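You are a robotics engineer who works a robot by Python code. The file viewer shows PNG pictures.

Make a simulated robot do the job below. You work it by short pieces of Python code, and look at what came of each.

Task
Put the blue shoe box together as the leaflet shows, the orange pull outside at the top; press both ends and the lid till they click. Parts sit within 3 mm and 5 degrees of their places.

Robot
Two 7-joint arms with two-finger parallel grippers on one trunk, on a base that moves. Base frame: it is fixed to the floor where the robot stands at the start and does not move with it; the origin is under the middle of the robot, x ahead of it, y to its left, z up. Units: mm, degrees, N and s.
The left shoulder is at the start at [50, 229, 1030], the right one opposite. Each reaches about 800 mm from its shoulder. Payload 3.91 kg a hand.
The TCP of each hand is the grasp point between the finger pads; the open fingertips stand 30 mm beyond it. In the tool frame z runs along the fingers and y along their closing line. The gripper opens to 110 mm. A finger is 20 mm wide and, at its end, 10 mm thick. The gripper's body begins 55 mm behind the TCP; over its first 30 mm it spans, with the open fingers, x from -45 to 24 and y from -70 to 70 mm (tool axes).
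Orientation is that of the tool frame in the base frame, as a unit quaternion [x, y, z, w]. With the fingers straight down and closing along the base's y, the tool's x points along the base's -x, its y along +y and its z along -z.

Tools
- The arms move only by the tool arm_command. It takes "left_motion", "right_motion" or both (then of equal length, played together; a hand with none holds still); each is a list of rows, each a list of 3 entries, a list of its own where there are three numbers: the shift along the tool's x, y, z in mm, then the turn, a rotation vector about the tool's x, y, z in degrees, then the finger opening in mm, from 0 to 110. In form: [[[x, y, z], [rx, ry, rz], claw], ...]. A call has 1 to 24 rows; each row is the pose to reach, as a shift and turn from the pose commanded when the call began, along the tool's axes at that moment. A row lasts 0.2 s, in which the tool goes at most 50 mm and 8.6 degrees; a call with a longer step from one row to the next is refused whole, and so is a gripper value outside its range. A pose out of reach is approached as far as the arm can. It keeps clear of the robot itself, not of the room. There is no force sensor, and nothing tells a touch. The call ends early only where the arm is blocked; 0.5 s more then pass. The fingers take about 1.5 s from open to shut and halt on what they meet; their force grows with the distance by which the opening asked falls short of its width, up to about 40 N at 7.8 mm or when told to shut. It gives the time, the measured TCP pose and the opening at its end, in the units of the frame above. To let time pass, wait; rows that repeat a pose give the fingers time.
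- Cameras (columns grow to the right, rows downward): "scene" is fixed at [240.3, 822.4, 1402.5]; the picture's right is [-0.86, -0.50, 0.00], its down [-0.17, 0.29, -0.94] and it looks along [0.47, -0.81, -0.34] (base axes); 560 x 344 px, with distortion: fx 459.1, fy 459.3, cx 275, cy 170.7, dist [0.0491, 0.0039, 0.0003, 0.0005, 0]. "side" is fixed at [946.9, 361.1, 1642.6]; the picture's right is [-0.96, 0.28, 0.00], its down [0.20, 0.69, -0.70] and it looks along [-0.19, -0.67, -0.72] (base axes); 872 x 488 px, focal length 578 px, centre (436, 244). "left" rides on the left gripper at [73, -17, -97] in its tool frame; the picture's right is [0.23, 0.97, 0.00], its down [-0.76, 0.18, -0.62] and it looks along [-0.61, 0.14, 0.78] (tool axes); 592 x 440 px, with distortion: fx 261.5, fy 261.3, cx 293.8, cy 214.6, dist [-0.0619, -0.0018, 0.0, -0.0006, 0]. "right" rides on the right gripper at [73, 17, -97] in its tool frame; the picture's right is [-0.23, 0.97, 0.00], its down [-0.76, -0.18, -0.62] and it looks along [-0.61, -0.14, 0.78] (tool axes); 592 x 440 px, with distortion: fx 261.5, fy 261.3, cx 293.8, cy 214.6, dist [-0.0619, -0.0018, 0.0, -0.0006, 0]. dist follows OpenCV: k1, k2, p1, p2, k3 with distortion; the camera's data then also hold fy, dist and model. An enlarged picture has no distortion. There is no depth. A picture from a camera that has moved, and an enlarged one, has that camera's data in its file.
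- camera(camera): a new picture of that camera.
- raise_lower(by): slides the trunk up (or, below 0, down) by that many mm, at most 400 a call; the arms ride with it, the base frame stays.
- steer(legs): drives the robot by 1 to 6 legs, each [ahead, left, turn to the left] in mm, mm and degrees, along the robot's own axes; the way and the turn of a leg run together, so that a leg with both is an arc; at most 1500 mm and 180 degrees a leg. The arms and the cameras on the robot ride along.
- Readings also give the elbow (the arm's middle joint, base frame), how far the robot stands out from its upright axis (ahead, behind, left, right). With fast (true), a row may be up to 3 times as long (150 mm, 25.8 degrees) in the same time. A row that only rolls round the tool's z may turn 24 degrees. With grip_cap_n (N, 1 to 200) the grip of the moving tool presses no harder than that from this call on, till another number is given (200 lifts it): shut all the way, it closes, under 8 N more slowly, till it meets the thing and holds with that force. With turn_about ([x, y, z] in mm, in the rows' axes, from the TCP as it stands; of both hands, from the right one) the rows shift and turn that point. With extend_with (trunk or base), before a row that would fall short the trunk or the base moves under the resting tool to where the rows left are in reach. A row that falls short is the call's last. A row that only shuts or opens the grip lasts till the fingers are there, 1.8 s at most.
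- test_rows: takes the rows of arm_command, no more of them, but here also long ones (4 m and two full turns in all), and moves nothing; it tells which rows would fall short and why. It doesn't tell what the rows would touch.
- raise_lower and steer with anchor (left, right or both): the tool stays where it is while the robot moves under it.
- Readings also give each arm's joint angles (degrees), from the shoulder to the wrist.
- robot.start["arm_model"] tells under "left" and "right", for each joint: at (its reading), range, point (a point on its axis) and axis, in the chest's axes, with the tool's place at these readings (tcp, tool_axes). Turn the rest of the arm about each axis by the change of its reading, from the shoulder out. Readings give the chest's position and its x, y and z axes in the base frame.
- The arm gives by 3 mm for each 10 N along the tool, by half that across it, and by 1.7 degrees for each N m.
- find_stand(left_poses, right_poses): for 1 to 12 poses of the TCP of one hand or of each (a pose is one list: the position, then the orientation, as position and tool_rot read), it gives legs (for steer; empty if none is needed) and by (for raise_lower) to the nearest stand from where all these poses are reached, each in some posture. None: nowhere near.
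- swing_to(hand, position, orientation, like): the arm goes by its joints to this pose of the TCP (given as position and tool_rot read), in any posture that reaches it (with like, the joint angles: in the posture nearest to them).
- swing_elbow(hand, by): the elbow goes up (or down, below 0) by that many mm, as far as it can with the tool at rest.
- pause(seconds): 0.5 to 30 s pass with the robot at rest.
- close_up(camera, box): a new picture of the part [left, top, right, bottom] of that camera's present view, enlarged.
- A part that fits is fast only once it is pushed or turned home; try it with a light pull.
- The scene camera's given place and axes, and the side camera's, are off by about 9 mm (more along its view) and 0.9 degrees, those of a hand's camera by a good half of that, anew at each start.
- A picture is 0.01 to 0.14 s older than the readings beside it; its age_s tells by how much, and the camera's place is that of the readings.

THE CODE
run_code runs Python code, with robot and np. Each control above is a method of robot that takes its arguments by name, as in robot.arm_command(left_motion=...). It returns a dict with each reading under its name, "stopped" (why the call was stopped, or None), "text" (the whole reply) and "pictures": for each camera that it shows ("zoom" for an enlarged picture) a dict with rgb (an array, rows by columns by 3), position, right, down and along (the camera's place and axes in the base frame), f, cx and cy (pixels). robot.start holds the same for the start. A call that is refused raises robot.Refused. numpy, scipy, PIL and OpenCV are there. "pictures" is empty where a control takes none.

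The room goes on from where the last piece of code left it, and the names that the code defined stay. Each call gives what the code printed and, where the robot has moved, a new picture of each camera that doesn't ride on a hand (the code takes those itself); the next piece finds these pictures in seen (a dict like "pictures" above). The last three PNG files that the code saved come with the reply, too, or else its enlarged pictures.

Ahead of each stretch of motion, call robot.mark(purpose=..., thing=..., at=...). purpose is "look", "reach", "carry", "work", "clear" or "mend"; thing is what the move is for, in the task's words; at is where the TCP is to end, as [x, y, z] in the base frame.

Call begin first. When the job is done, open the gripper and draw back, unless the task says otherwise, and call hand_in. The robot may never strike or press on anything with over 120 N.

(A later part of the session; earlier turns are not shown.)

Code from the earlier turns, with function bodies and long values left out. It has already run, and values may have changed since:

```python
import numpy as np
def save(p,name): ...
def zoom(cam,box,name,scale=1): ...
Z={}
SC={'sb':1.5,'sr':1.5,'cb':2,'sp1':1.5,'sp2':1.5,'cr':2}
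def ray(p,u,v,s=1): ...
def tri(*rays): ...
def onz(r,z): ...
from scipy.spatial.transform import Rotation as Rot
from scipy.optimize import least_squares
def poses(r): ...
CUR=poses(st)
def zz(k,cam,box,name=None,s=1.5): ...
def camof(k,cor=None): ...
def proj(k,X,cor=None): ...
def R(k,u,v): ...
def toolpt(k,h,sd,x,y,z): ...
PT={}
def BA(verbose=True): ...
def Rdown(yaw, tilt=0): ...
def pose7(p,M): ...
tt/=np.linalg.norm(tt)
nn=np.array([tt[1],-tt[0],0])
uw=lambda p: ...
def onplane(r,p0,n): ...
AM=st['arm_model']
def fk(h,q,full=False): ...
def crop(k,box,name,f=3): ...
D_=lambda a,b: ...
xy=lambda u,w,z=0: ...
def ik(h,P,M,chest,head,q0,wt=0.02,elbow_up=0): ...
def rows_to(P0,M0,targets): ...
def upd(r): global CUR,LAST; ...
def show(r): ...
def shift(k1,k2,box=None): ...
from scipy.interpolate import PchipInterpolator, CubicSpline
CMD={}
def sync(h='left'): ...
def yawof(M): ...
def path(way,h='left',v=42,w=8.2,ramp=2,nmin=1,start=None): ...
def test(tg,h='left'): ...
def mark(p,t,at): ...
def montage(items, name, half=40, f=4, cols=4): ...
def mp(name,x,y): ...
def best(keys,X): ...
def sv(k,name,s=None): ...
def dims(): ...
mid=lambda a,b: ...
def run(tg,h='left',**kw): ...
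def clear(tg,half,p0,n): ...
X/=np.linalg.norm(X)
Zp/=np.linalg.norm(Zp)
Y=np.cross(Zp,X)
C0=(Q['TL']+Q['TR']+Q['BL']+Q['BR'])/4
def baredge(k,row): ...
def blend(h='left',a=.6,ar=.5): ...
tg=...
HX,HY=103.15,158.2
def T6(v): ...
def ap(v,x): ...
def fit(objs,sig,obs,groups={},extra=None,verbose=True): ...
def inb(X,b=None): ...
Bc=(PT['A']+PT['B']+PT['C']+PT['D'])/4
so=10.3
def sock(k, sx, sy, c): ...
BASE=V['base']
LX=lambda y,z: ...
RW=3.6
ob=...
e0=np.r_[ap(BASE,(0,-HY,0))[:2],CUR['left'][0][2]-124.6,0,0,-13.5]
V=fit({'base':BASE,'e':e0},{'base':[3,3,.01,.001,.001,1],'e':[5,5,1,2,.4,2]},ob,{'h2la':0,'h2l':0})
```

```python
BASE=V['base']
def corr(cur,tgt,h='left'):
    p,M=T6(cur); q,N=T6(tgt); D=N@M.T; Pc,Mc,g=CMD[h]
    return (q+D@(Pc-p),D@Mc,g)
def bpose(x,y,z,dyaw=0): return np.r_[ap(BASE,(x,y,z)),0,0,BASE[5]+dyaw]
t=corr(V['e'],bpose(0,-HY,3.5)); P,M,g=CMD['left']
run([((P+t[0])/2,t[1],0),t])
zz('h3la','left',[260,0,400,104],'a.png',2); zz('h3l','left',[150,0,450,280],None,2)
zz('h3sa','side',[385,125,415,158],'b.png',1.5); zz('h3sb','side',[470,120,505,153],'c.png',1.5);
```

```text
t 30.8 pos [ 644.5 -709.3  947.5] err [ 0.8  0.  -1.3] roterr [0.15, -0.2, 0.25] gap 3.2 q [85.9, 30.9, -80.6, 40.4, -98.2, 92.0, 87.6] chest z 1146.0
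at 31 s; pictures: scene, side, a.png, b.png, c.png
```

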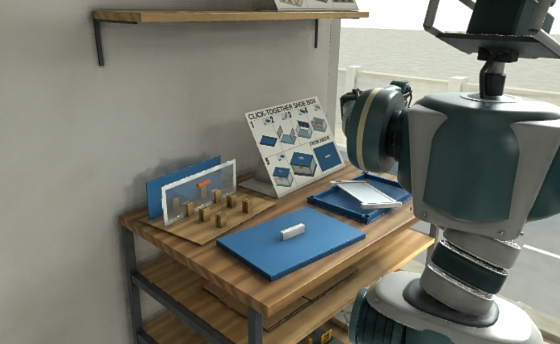

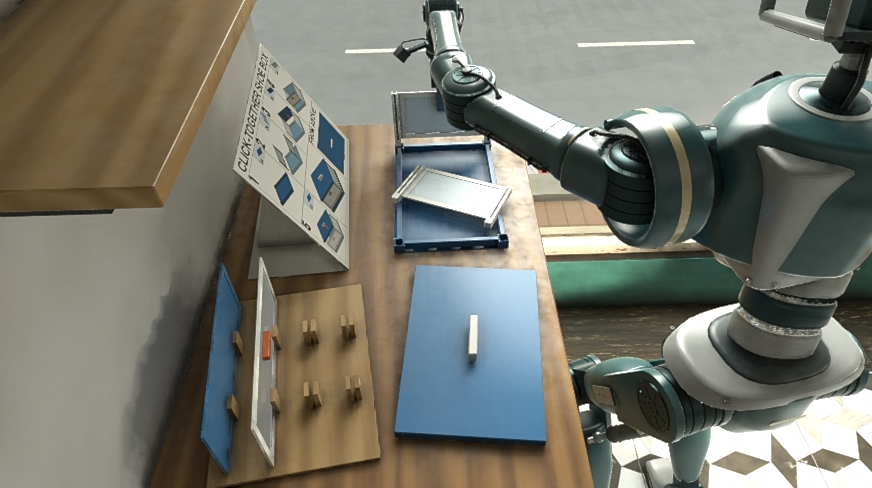

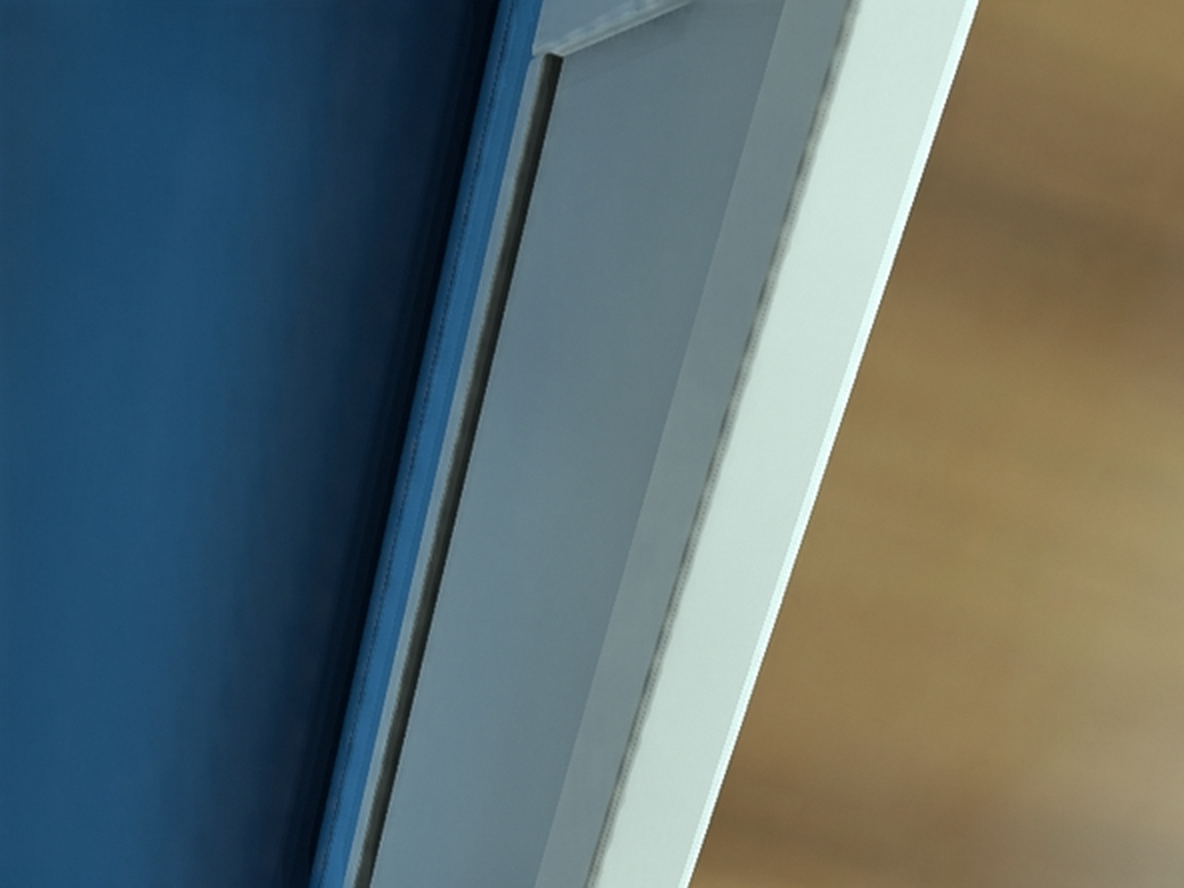

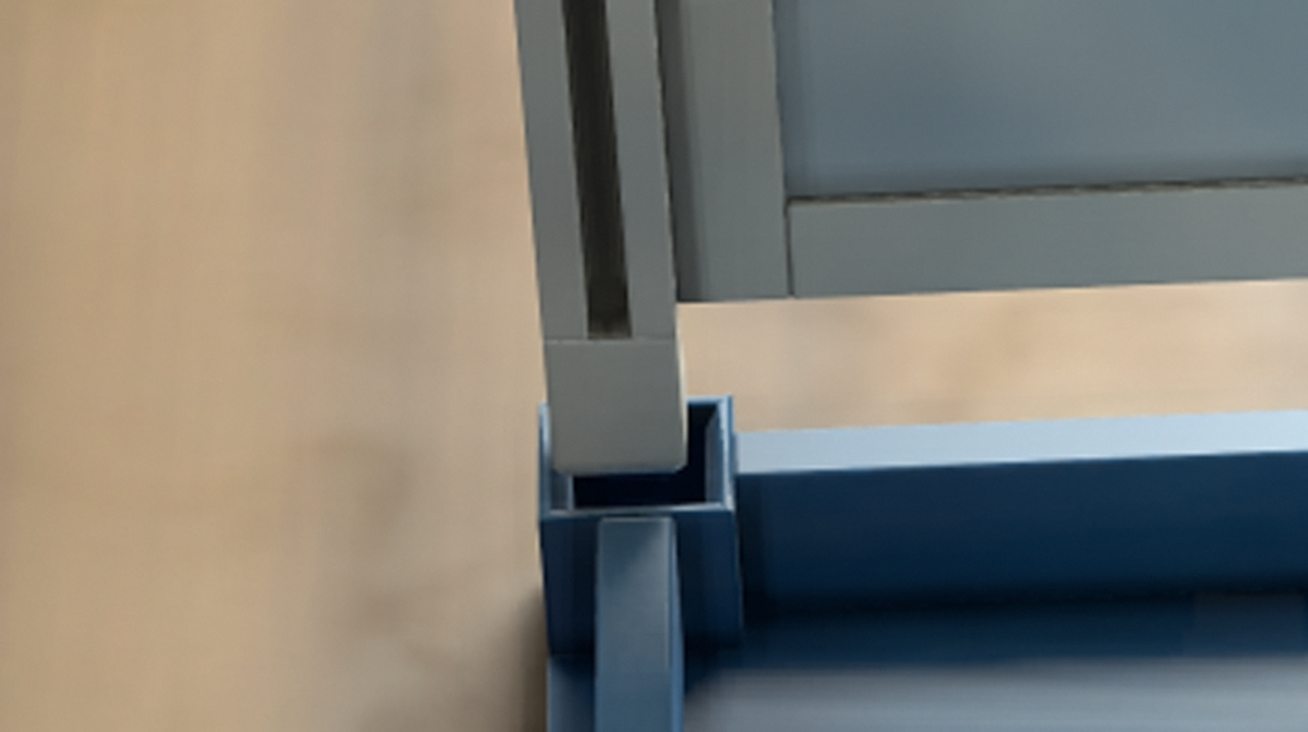

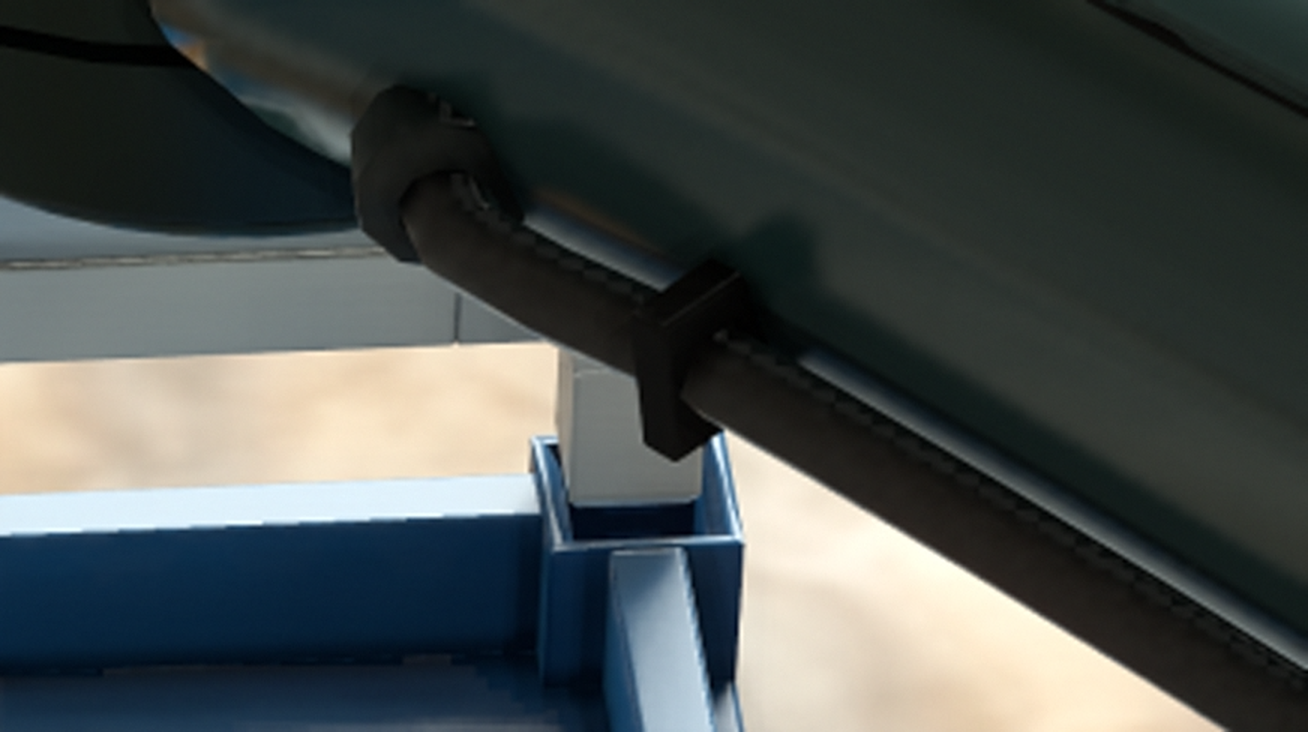

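```python
bo=ob[:16]
def endobs(ka,kb,kl,A,B,rim,hand,sy=-1):
    o=[]
    for uv,X in zip(A,[(HX+7,7,.6),(HX-7,7,.6),(HX+7,7,18),(HX-7,7,18),(HX-19,2,18)]):
        if uv: o.append(('e',ka,*uv,X))
    for uv,X in zip(B,[(-HX+7,7,.6),(-HX-7,7,.6),(-HX+7,7,18),(-HX-7,7,18),(-HX+19,2,18)]):
        if uv: o.append(('e',kb,*uv,X))
    for uv in rim: o.append(('base',kl,*uv,*LX(sy*HY+RW,0)))
    for uv,X in zip(hand,[LX(2,18)]*2+[LX(2,30)]*2+[LX(2,138)]*2+[LX(-2,138)]*2):
        if uv: o.append(('e',kl,*uv,*X))
    return o
hand2=[(530,60),(345,885),(546,55),(357,885),(852,2),(589,885),(978,2),(688,885)]
o=bo+endobs('h3sa','h3sb','h3la',[(552,475),(685,470),(543,341),(675,336),(791,297)],[(569,507),(701,501),(573,373),None,(456,344)],[(499,0),(311,880)],hand2)
e0=np.r_[ap(BASE,(0,-HY,0))[:2],CUR['left'][0][2]-124.0,0,0,-13.4]
V=fit({'base':BASE,'e':e0},{'base':[3,3,.01,.001,.001,1],'e':[5,5,1,1,.4,2]},o,{'h3la':0})
for s_ in(1,-1): print(inb(ap(V['e'],(s_*HX,0,0)),V['base'])-[s_*HX,-HY,0])
```

```text
base [678.92, -556.78, 820.79, 0.0, -0.0, -13.4] +- [0.07, 0.1, 0.01, 0.0, 0.0, 0.02]
e [643.52, -711.42, 823.0, -0.22, 0.03, -13.42] +- [0.11, 0.3, 0.24, 0.16, 0.17, 0.22]
groups [-0.01, 0.01, 0.14, -0.12, -0.51, 0.11] big []
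[ 1.4 -0.5  2.2]
[ 1.4 -0.4  2.3]
at 31 s; pictures: none, as the robot has not moved
```

```python
BX=T6(BASE)[1][:,0]; BY=T6(BASE)[1][:,1]; UP=np.array([0,0,1.])
P,M,g=CMD['left']; d=-0.8*BX+0.4*BY
mark('carry','second end panel',P+d-20*UP)
run([(P+d-1.5*UP,M,0),(P+d-5*UP,M,0),(P+d-10*UP,M,0),(P+d-16*UP,M,0),(P+d-20*UP,M,0)])
zz('h4la','left',[260,0,400,104],'a.png',1)
zz('h4sa','side',[385,125,415,158],'b.png',1.5); zz('h4sb','side',[470,120,505,153],'c.png',1.5);
```

```text
t 32.2 pos [ 643.5 -709.8  929.2] err [ 0.5 -1.   0.4] roterr [-0.18, -0.04, 0.25] gap 3.2 q [84.0, 30.7, -80.7, 40.0, -98.4, 90.0, 87.5] chest z 1146.0
at 32 s; pictures: scene, side, a.png, b.png, c.png
```

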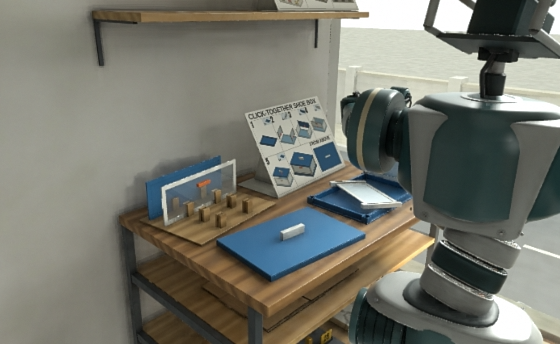

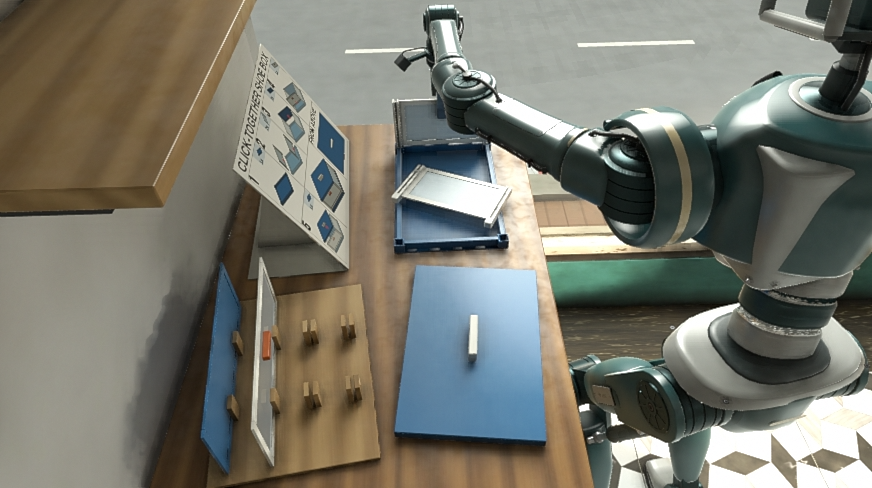

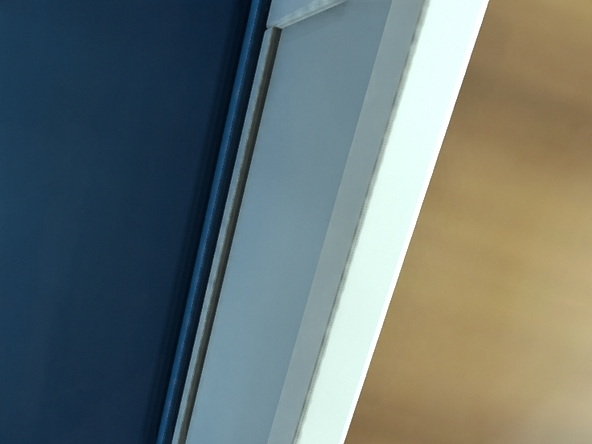

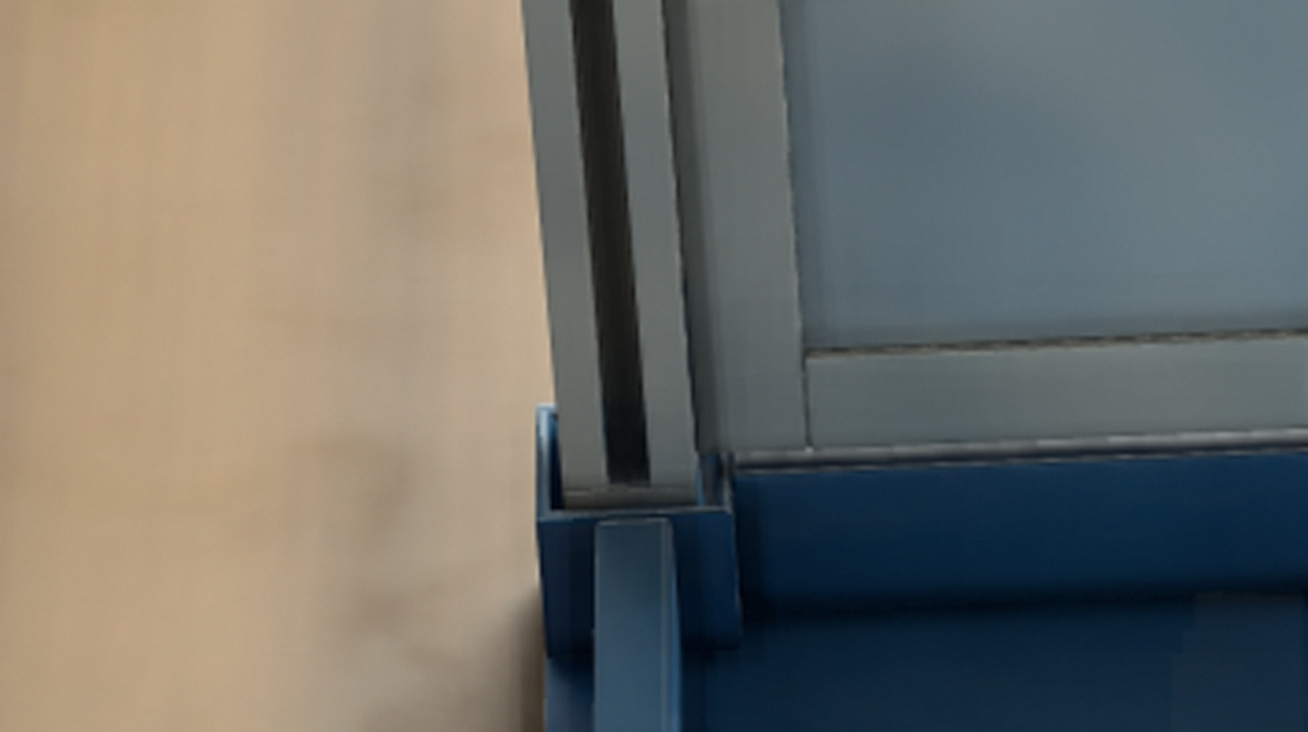

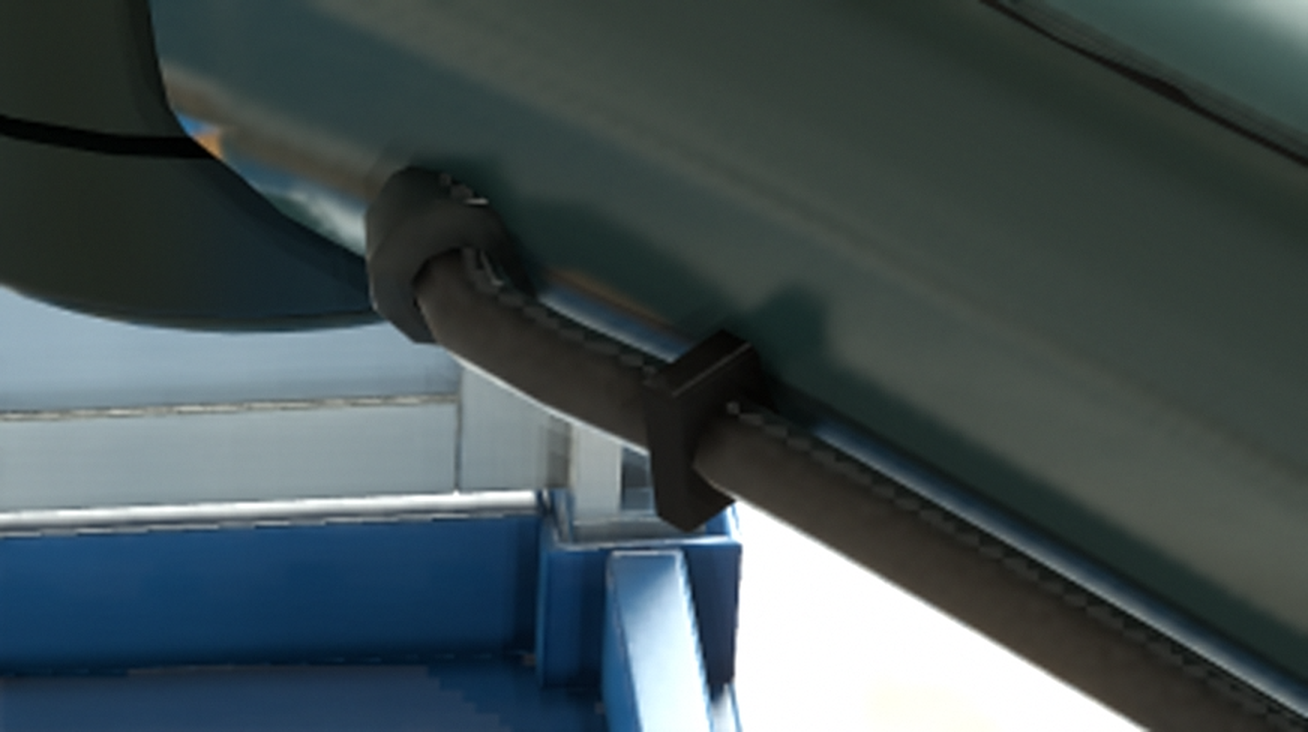

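```python
def seamz(k,u,v,sy): return inb(onplane(R(k,u,v),ap(BASE,(0,sy*HY+7,0)),BY))
print('before',seamz('h4sa',628,486,-1),seamz('h4sb',600,523,-1))
P,M,g=CMD['left']; mark('work','second end panel',P-2*UP)
run([(P-4*UP,M,0),(P-8*UP,M,0),(P-11*UP,M,0)])
zz('h5la','left',[260,0,400,104],'a.png',1)
zz('h5sa','side',[385,125,415,158],'b.png',1.5); zz('h5sb','side',[470,120,505,153],'c.png',1.5);
```

```text
before [ 103.8 -151.2    1.3] [ -98.3 -151.2    0.8]
t 33.0 pos [ 643.  -709.5  927.3] err [ 0.  -0.7  9.5] roterr [-0.06, -0.05, 0.25] gap 3.2 q [83.8, 30.2, -80.7, 39.2, -98.5, 89.7, 87.1] chest z 1146.6
at 33 s; pictures: scene, side, a.png, b.png, c.png
```

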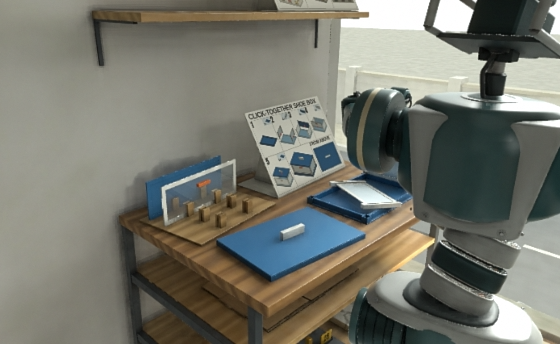

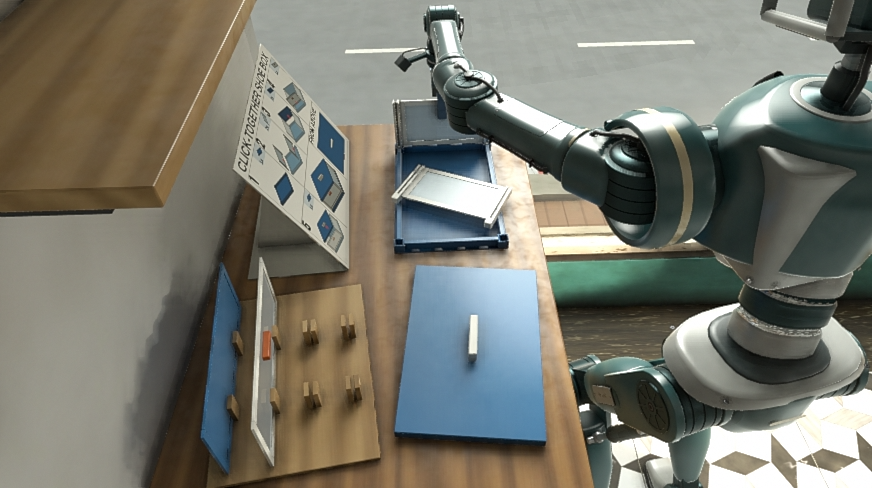

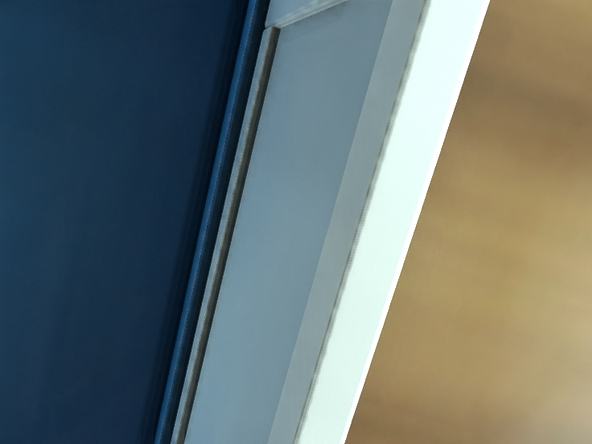

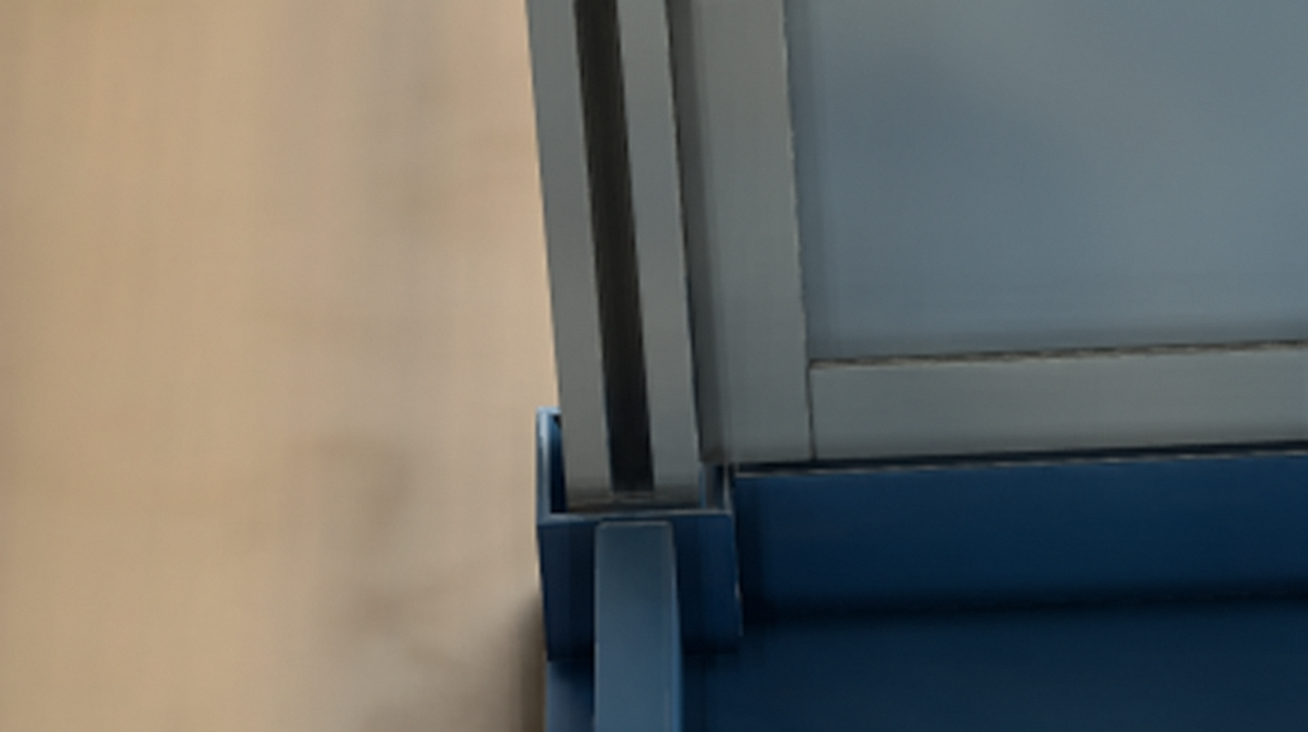

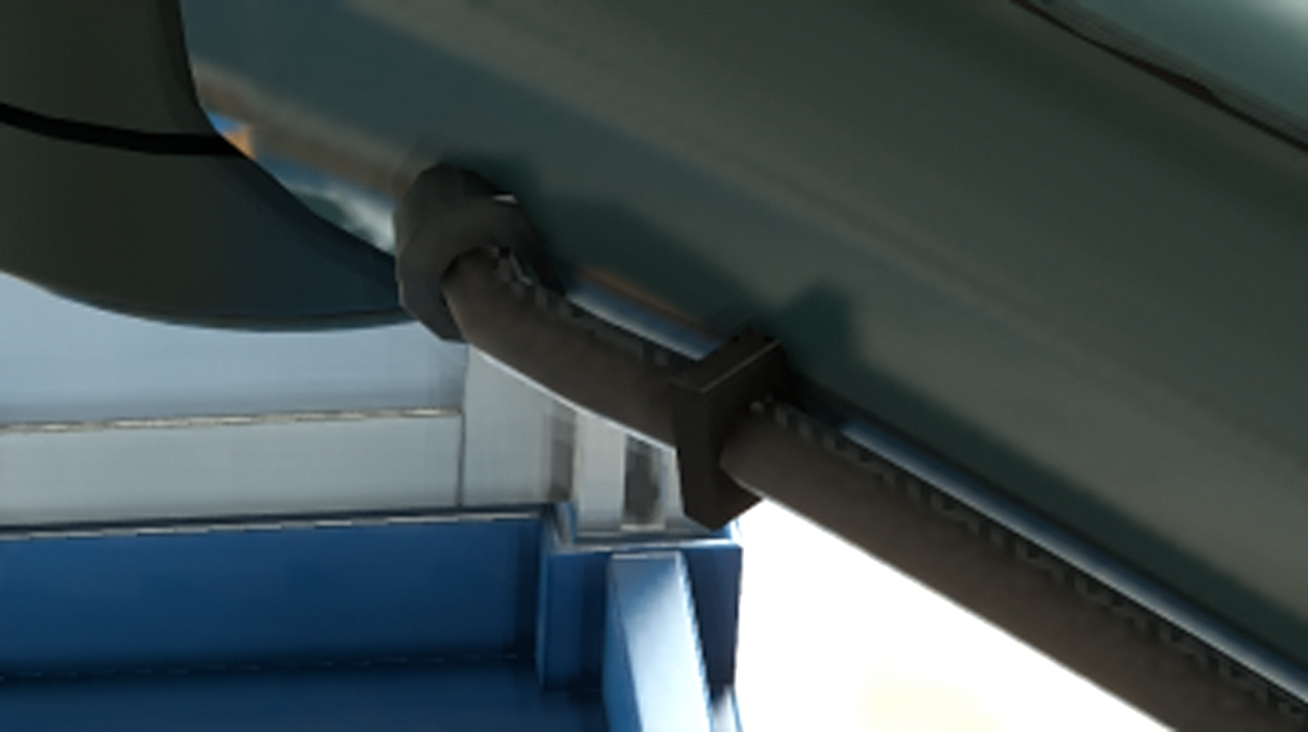

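```python
P,M,g=CMD['left']; Pseat=P+9.5*UP
run([(Pseat,M,0),(Pseat+4*UP,M,0)])
zz('h6sa','side',[385,125,415,158],'b.png',1.5); zz('h6sb','side',[470,120,505,153],'c.png',1.5);
print(shift('h5sa','h6sa',(340,345,520,480)),shift('h5sa','h6sa',(340,150,620,290)))
```

```text
t 34.0 pos [ 641.8 -710.4  929.8] err [-1.2 -1.6 -1.5] roterr [-0.4, -0.01, 0.14] gap 3.2 q [84.1, 31.1, -80.7, 40.9, -98.4, 89.9, 87.9] chest z 1146.4
((-2.734451031555338, -14.410008739920556), 0.3657226201438119) ((-2.2178644126789493, -15.643457034992593), 0.48146388045063726)
at 34 s; pictures: scene, side, b.png, c.png
```

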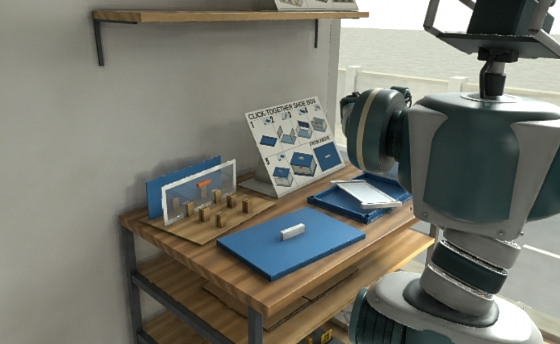

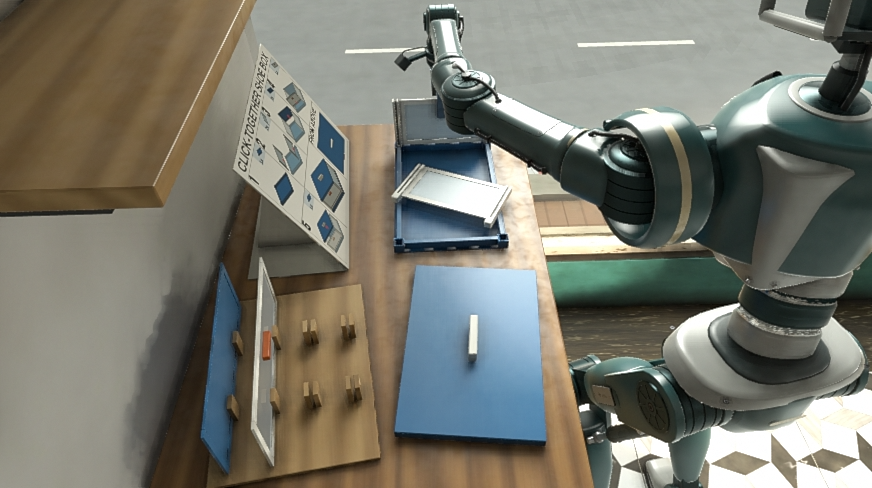

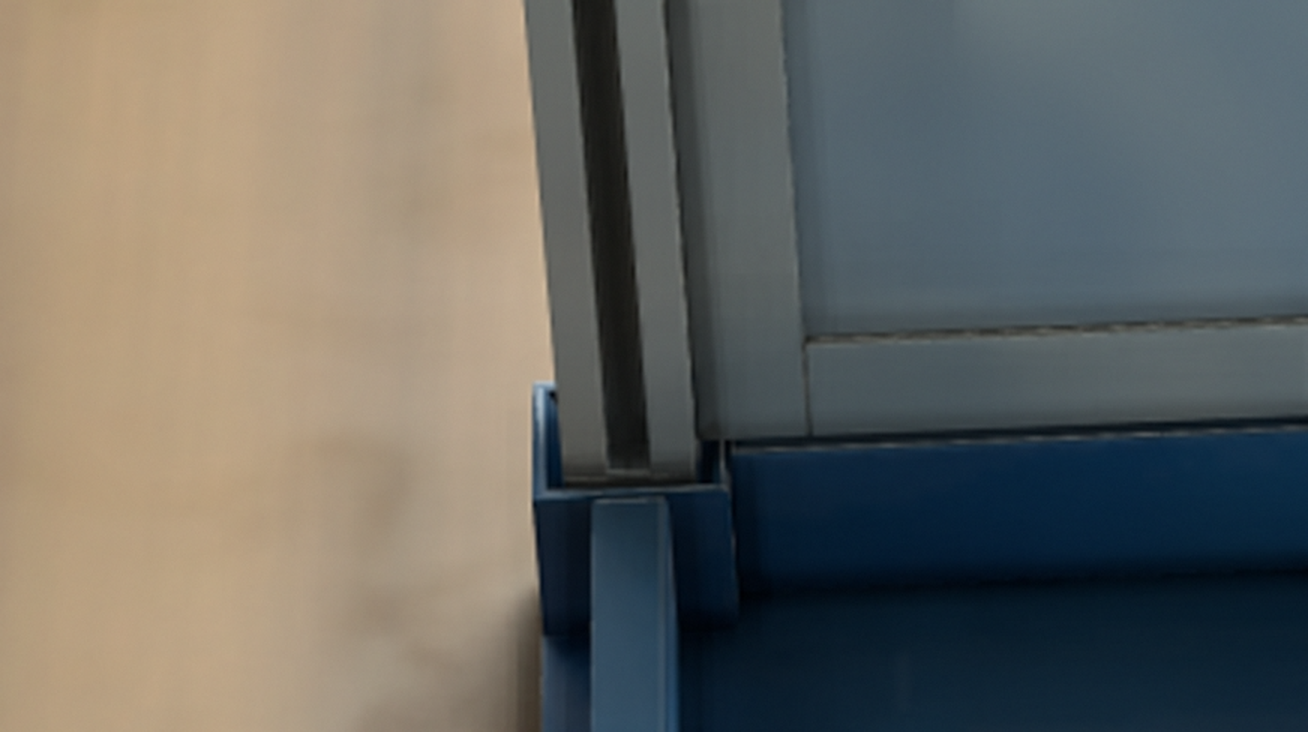

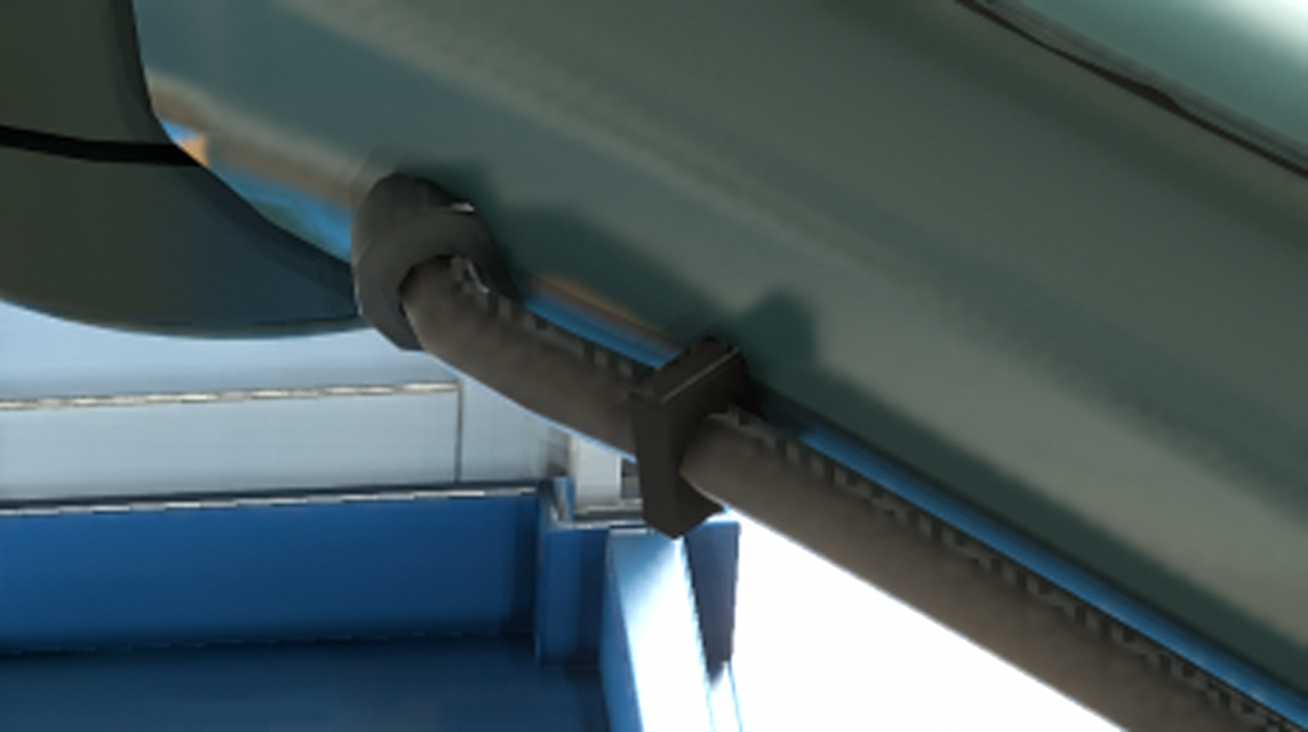

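```python
def path2(way,h,v=42,w=8.2,ramp=2,n=None,start=None):
    pts=[start or CMD[h]]+[(np.asarray(p,float),m,g) for p,m,g in way]
    M0=pts[len(pts)//2][1]
    X=np.array([np.r_[p,np.degrees(Rot.from_matrix(M0.T@m).as_rotvec()),g] for p,m,g in pts])
    eff=lambda d:np.maximum(np.linalg.norm(d[:,:3],axis=1)/v,np.linalg.norm(d[:,3:6],axis=1)/w)+1e-9
    s=np.r_[0,np.cumsum(np.maximum(eff(np.diff(X,axis=0)),.3))]
    f=PchipInterpolator(s,X); ss=np.linspace(0,s[-1],600); L=np.r_[0,np.cumsum(eff(np.diff(f(ss),axis=0)))]
    n=n or 1
    while True:
        sp=np.array([min(1,(i+1)/(ramp+1),(n-i)/(ramp+1)) for i in range(n)])
        if sp.sum()>=L[-1]: break
        n+=1
    return [(x[:3],M0@Rot.from_rotvec(np.radians(x[3:6])).as_matrix(),float(np.clip(x[6],0,110))) for x in [f(np.interp(l,L,ss)) for l in np.cumsum(sp)/sp.sum()*L[-1]]]
# fallen panel pose, own frame: origin foot-bottom centre
Xp,Yp,Zq=X,Y,Zp
ME=np.array([Xp,Yp,Zq]).T; print(np.linalg.det(ME)); OE=C0-2*Yp-78*Zq
pc=lambda z:OE+ME@np.array([-HX,0,z])
for z in (138,130,120,110): print(z,uw(pc(z)))
def Rtool(pitch,sx):
    z=nn*np.cos(np.radians(pitch))-UP*np.sin(np.radians(pitch)); x=sx*(tt+0.09*UP); x-=z*(x@z); x/=np.linalg.norm(x)
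    return np.array([x,np.cross(z,x),z]).T
sync('right')
chest=np.array(LAST['chest position']); head=-92.05
for sx in (1,-1):
    Mg=Rtool(4,sx); Pg=pc(120)-Mg[:,2]*17
    # upright pose of the panel
    MU=T6(BASE)[1]; OU=ap(BASE,(0,0,45))
    Dm=MU@ME.T; Pu=OU+Dm@(Pg-OE); Mu=Dm@Mg
    q=np.array(LAST['right_joint angles'])
    seq=path2([(xy(350,-420,1000),Rot.from_rotvec(.55*Rot.from_matrix(Mg@CMD['right'][1].T).as_rotvec()).as_matrix()@CMD['right'][1],60),(Pg-Mg[:,2]*60+10*UP,Mg,26),(Pg,Mg,26)],'right')
    seq2=path2([(Pg+60*UP,Mg,0),(Pu,Mu,0)],'right',start=(Pg,Mg,0))
    print(sx,len(seq),len(seq2),uw(Pg),uw(Pu))
    for i,t in enumerate(seq+seq2):
        q,e,el=ik('right',t[0],t[1],chest,head,q)
        if i%4==0 or i in(len(seq)-1,len(seq)+len(seq2)-1): print(i,q,round(e,1),uw(el))
    print(test(seq+seq2,'right'))
```

```text
0.9999999999999997
138 [ 662.6 -357.3  823. ]
130 [ 666.  -350.1  823.7]
120 [ 670.2 -341.1  824.6]
110 [ 674.4 -332.1  825.5]
1 23 16 [ 653.2 -341.1  825.8] [ 678.3 -369.4  992.8]
0 [   7.8  120.2   18.3   90.1  123.9 -113.3   10.5] 0.0 [-142.  -141.8 1308.7]
4 [ -6.6 121.8  23.3 102.6 136.2 -90.   25.8] 0.0 [-127.8 -180.4 1313.2]
8 [-27.9 127.7  31.4 111.7 145.1 -58.1  32.2] 0.0 [ -92.8 -244.3 1313.3]
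12 [-55.4 136.8  43.6 116.1 151.5 -23.6  30.1] 0.0 [ -36.3 -328.7 1268.2]
16 [-66.  147.   37.4 121.3  90.   21.4  92. ] 88.1 [  16.3 -366.  1240.3]
20 [-66.  147.   40.4 126.4 103.1  25.   81.8] 252.8 [  17.  -366.  1241.1]
22 [-66.  147.   42.7 125.9 105.   22.6  81.4] 287.5 [  17.5 -366.  1241.7]
24 [-66.  147.   45.9 125.9 107.5  21.7  80.5] 263.2 [  18.2 -365.9 1242.6]
28 [-66.  147.   56.1 123.7 111.4  13.   57.2] 212.8 [  20.  -365.5 1245.6]
32 [-66.  147.   60.3 122.2 129.6   5.5  10. ] 207.7 [  20.6 -365.2 1246.9]
36 [-66.  147.   60.9 121.3 164.    4.6 -55.4] 213.3 [  20.7 -365.2 1247.1]
38 [-66.  147.   60.5 121.2 164.    5.2 -63.4] 215.9 [  20.7 -365.2 1247. ]
right hand would fall short: row 10, 11, 12, 13, 14, 15, 16, 17, 18, 19, 20, 21, 22, 23, 24 (row 10: joint 1, 5 at its end (1 is at the shoulder); short by 65.0 mm and 11.0 degrees; another posture of the arm reaches the last pose; with extend_with the robot looks for a place from which the rows are in reach)
-1 26 16 [ 653.2 -341.1  825.8] [ 678.3 -369.4  992.8]
0 [   9.1  119.4   18.4   91.6  122.5 -112.7    9.4] 0.0 [-144.7 -139.1 1305.2]
4 [  3.8 114.7  24.2 118.3 116.2 -84.3  15.5] 0.0 [-152.5 -156.6 1284. ]
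8 [-18.8 124.2  31.4 137.   85.2 -45.9  31.4] 0.0 [-111.3 -215.1 1313.8]
12 [-61.3 136.9  49.2 139.2  17.6 -48.4  61.7] 0.0 [ -32.5 -339.9 1248.6]
16 [-66.  147.   37.  131.9 -31.5 -42.3  77.1] 53.1 [  16.2 -366.  1240.2]
20 [-66.  147.   35.1 126.5 -68.7 -32.8  83.4] 145.6 [  15.8 -366.  1239.7]
24 [-66.  147.   41.9 126.1 -75.7 -23.4  81.5] 275.8 [  17.4 -366.  1241.5]
25 [-66.  147.   42.7 125.9 -75.  -22.7  81.3] 287.5 [  17.5 -366.  1241.7]
28 [-66.  147.   49.4 125.6 -70.  -20.2  78.4] 240.3 [  18.9 -365.8 1243.6]
32 [-66.  147.   57.3 123.2 -67.5 -10.9  49. ] 210.1 [  20.2 -365.4 1246. ]
36 [-66.  147.   61.  122.  -33.7  -4.5 -14.1] 208.3 [  20.7 -365.2 1247.2]
40 [ -66.   147.    63.1  121.8   26.3   -6.7 -101.8] 214.2 [  21.  -365.  1247.8]
41 [ -66.   147.    63.2  121.9   27.9   -7.2 -105.9] 215.0 [  21.  -365.  1247.8]
right hand would fall short: row 9, 10, 11, 12, 13, 14, 15, 16, 17, 18, 19, 20, 21, 22, 23, 24 (row 9: joint 1, 2 at its end (1 is at the shoulder); short by 13.0 mm and 3.0 degrees; another posture of the arm reaches the last pose; with extend_with the robot looks for a place from which the rows are in reach)
at 34 s; pictures: scene, side
```

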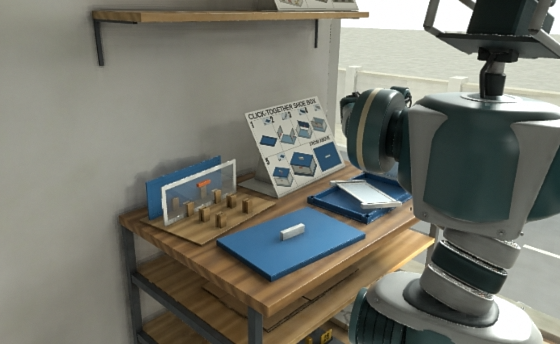

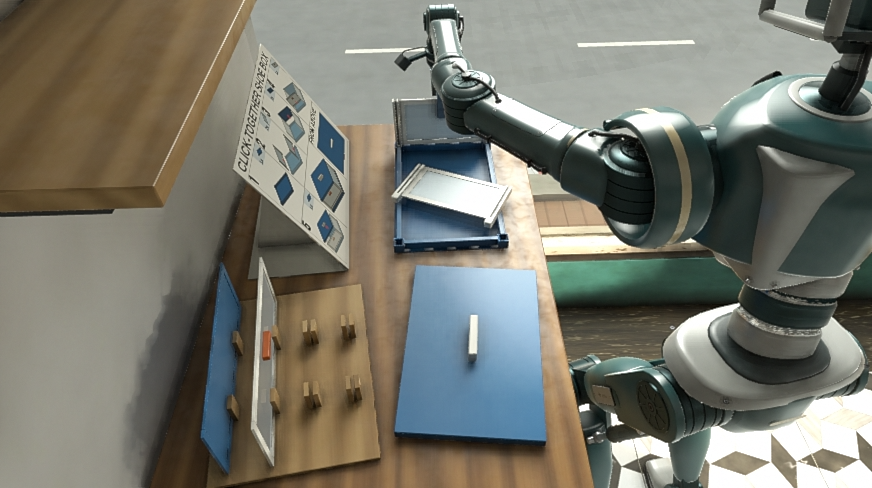

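```python
rng=np.random.default_rng(0); rg=np.array(AM['right']['range'])
for sx in (1,-1):
    Mg=Rtool(4,sx); Pg=pc(120)-Mg[:,2]*17
    Pu=OU+Dm@(Pg-OE); Mu=Dm@Mg
    seq2=path2([(Pg+60*UP,Mg,0),(Pu,Mu,0)],'right',start=(Pg,Mg,0))
    for q0 in [[50,15,-50,70,a,b,c] for a,b,c in [(0,40,0),(0,-40,0),(90,40,90),(-90,40,-90),(90,-40,-90),(-90,-40,90),(90,40,-90),(-90,-40,-90),(-90,40,90),(90,-40,90)]]:
        q,e,el=ik('right',Pg,Mg,chest,head,np.array(q0,float))
        if e>1: continue
        qg=q.copy(); worst=0; mg=999
        for t in seq2:
            q,e,el2=ik('right',t[0],t[1],chest,head,q); worst=max(worst,e); mg=min(mg,np.min(np.r_[q-rg[:,0],rg[:,1]-q]))
        print(sx,qg.round(),uw(el).round(),'->',q.round(),round(worst,1),round(mg))
```

```text
1 [ 51.   1. -97.  68.  50.  15. 100.] [ 185. -318.  949.] -> [  96.   -4. -110.   85.   31.  -13.   69.] 0.0 19
1 [ 11. -22. -27.  68.  72. -46.   6.] [ 252. -129.  870.] -> [ 43. -13. -51.  85.  41. -55. -13.] 0.0 1
1 [  56.   -0. -104.   68.   65.   19.   91.] [ 192. -330.  967.] -> [  90.   -2. -104.   85.   42.  -17.   52.] 0.0 21
1 [  53.    0. -100.   68. -124.  -17.  -84.] [ 187. -323.  956.] -> [  94.   -3. -108.   85. -144.   14. -118.] 0.0 20
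1 [ 35.  -1. -72.  68. 138. -14. -11.] [ 180. -260.  896.] -> [ 112.  -13. -129.   85.  143.   14.  -20.] 0.0 10
1 [ 37.  -0. -75.  68. -34.  13. 164.] [ 179. -267.  901.] -> [ 110.  -12. -127.   85.  -31.  -13.  152.] 0.0 0
1 [ 37.  -0. -75.  68. 146. -13. -16.] [ 179. -267.  901.] -> [ 111.  -12. -128.   85.  148.   13.  -26.] 0.0 9
1 [  56.   -0. -104.   68. -115.  -19.  -89.] [ 192. -330.  967.] -> [  90.   -2. -104.   85. -138.   16. -128.] 0.0 21
1 [ 35.  -1. -72.  68. -42.  14. 169.] [ 180. -260.  896.] -> [ 110.  -12. -127.   85.  -31.  -13.  152.] 0.0 0
1 [ 21.  -8. -50.  68.  96. -29.   9.] [ 203. -194.  868.] -> [ 61.  -4. -71.  85.  50. -40.   6.] 0.0 16
-1 [ 38.   0. -77.  68. -25.  12. -24.] [ 178. -274.  906.] -> [ 109.  -11. -125.   85.  -26.  -12.  -35.] 0.0 12
-1 [ 39.   0. -78.  68. -22.  12. -26.] [ 178. -276.  907.] -> [ 108.  -11. -125.   85.  -24.  -12.  -38.] 0.0 12
-1 [ 37.  -0. -75.  68. 146. -13. 164.] [ 179. -267.  901.] -> [ 110.  -12. -127.   85.  149.   13.  152.] 0.0 0
-1 [ 35.  -1. -72.  68. -42.  14. -11.] [ 180. -260.  896.] -> [ 112.  -13. -129.   85.  -37.  -14.  -20.] 0.0 10
-1 [  21.   -8.  -50.   68.   96.  -29. -171.] [ 203. -194.  868.] -> [  62.   -3.  -73.   85.   50.  -39. -172.] 0.0 0
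-1 [  56.   -0. -104.   68. -115.  -19.   91.] [ 192. -330.  967.] -> [  90.   -2. -104.   85. -138.   16.   52.] 0.0 21
-1 [  56.   -0. -104.   68.   65.   19.  -89.] [ 192. -330.  967.] -> [  90.   -2. -104.   85.   42.  -17. -128.] 0.0 21
-1 [ 37.  -0. -75.  68. -34.  13. -16.] [ 179. -267.  901.] -> [ 111.  -12. -128.   85.  -32.  -13.  -26.] 0.0 11
-1 [ 21.  -8. -50.  68. -84.  29.   9.] [ 203. -194.  868.] -> [  61.   -4.  -71.   85. -130.   40.    6.] 0.0 16
-1 [ 35.  -1. -72.  68. 138. -14. 169.] [ 180. -260.  896.] -> [ 110.  -12. -127.   85.  149.   13.  152.] 0.0 0
at 34 s; pictures: none, as the robot has not moved
```

```python
P,M,g=CMD['left']
mark('clear','second end panel',Pseat+62*UP)
run([(Pseat,M,0),(Pseat,M,16),(Pseat+12*UP,M,26),(Pseat+42*UP,M,34),(Pseat+62*UP,M,36)])
Mg=Rtool(4,1); Pg=pc(120)-Mg[:,2]*17
Ppre=xy(540,-343,880)
chest=np.array(LAST['chest position'])
qe,e,el=ik('right',Ppre,Mg,chest,head,np.array([22,0,-60,85,100,-30,5.])); print(qe,e,uw(el))
q0=np.array(LAST['right_joint angles']); Rc=Rot.from_euler('z',head,degrees=True).as_matrix()
for s in np.linspace(0,1,11):
    p,m,pp=fk('right',q0+s*(qe-q0),True); print(round(s,1),uw(Rc@p+chest).round(),uw(Rc@pp[3]+chest).round())
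zz('f2s','side',[380,155,525,240],'a.png',1.5); zz('f2l','left',[0,0,296,280],'b.png',2)
print(shift('f1s','f2s',(600,150,800,430)))
```

```text
t 35.8 pos [ 644.9 -710.5  988.3] err [ 1.9 -1.7 -1. ] roterr [0.09, 0.27, 0.02] gap 35.9 q [89.9, 30.7, -80.0, 39.8, -97.7, 96.2, 87.1] chest z 1146.5
[ 21.7  15.8 -54.6  98.4  89.2 -25.   33.6] 0.014460720465104068 [  76.2 -222.   869.6]
0.0 [ -63. -394. 1254.] [-143. -138. 1308.]
0.1 [ -78. -429. 1179.] [-167. -150. 1256.]
0.2 [ -73. -459. 1099.] [-180. -163. 1200.]
0.3 [ -46. -481. 1018.] [-181. -175. 1143.]
0.4 [   3. -495.  944.] [-171. -187. 1087.]
0.5 [  72. -500.  881.] [-150. -198. 1034.]
0.6 [ 158. -493.  835.] [-119. -208.  985.]
0.7 [ 254. -474.  811.] [ -80. -216.  943.]
0.8 [ 355. -443.  810.] [ -32. -221.  909.]
0.9 [ 453. -399.  833.] [  20. -224.  885.]
1.0 [ 540. -343.  880.] [  76. -222.  870.]
((-1.8594876189562513, 0.4675405183203054), 0.9581359542740716)
at 36 s; pictures: scene, side, a.png, b.png
```

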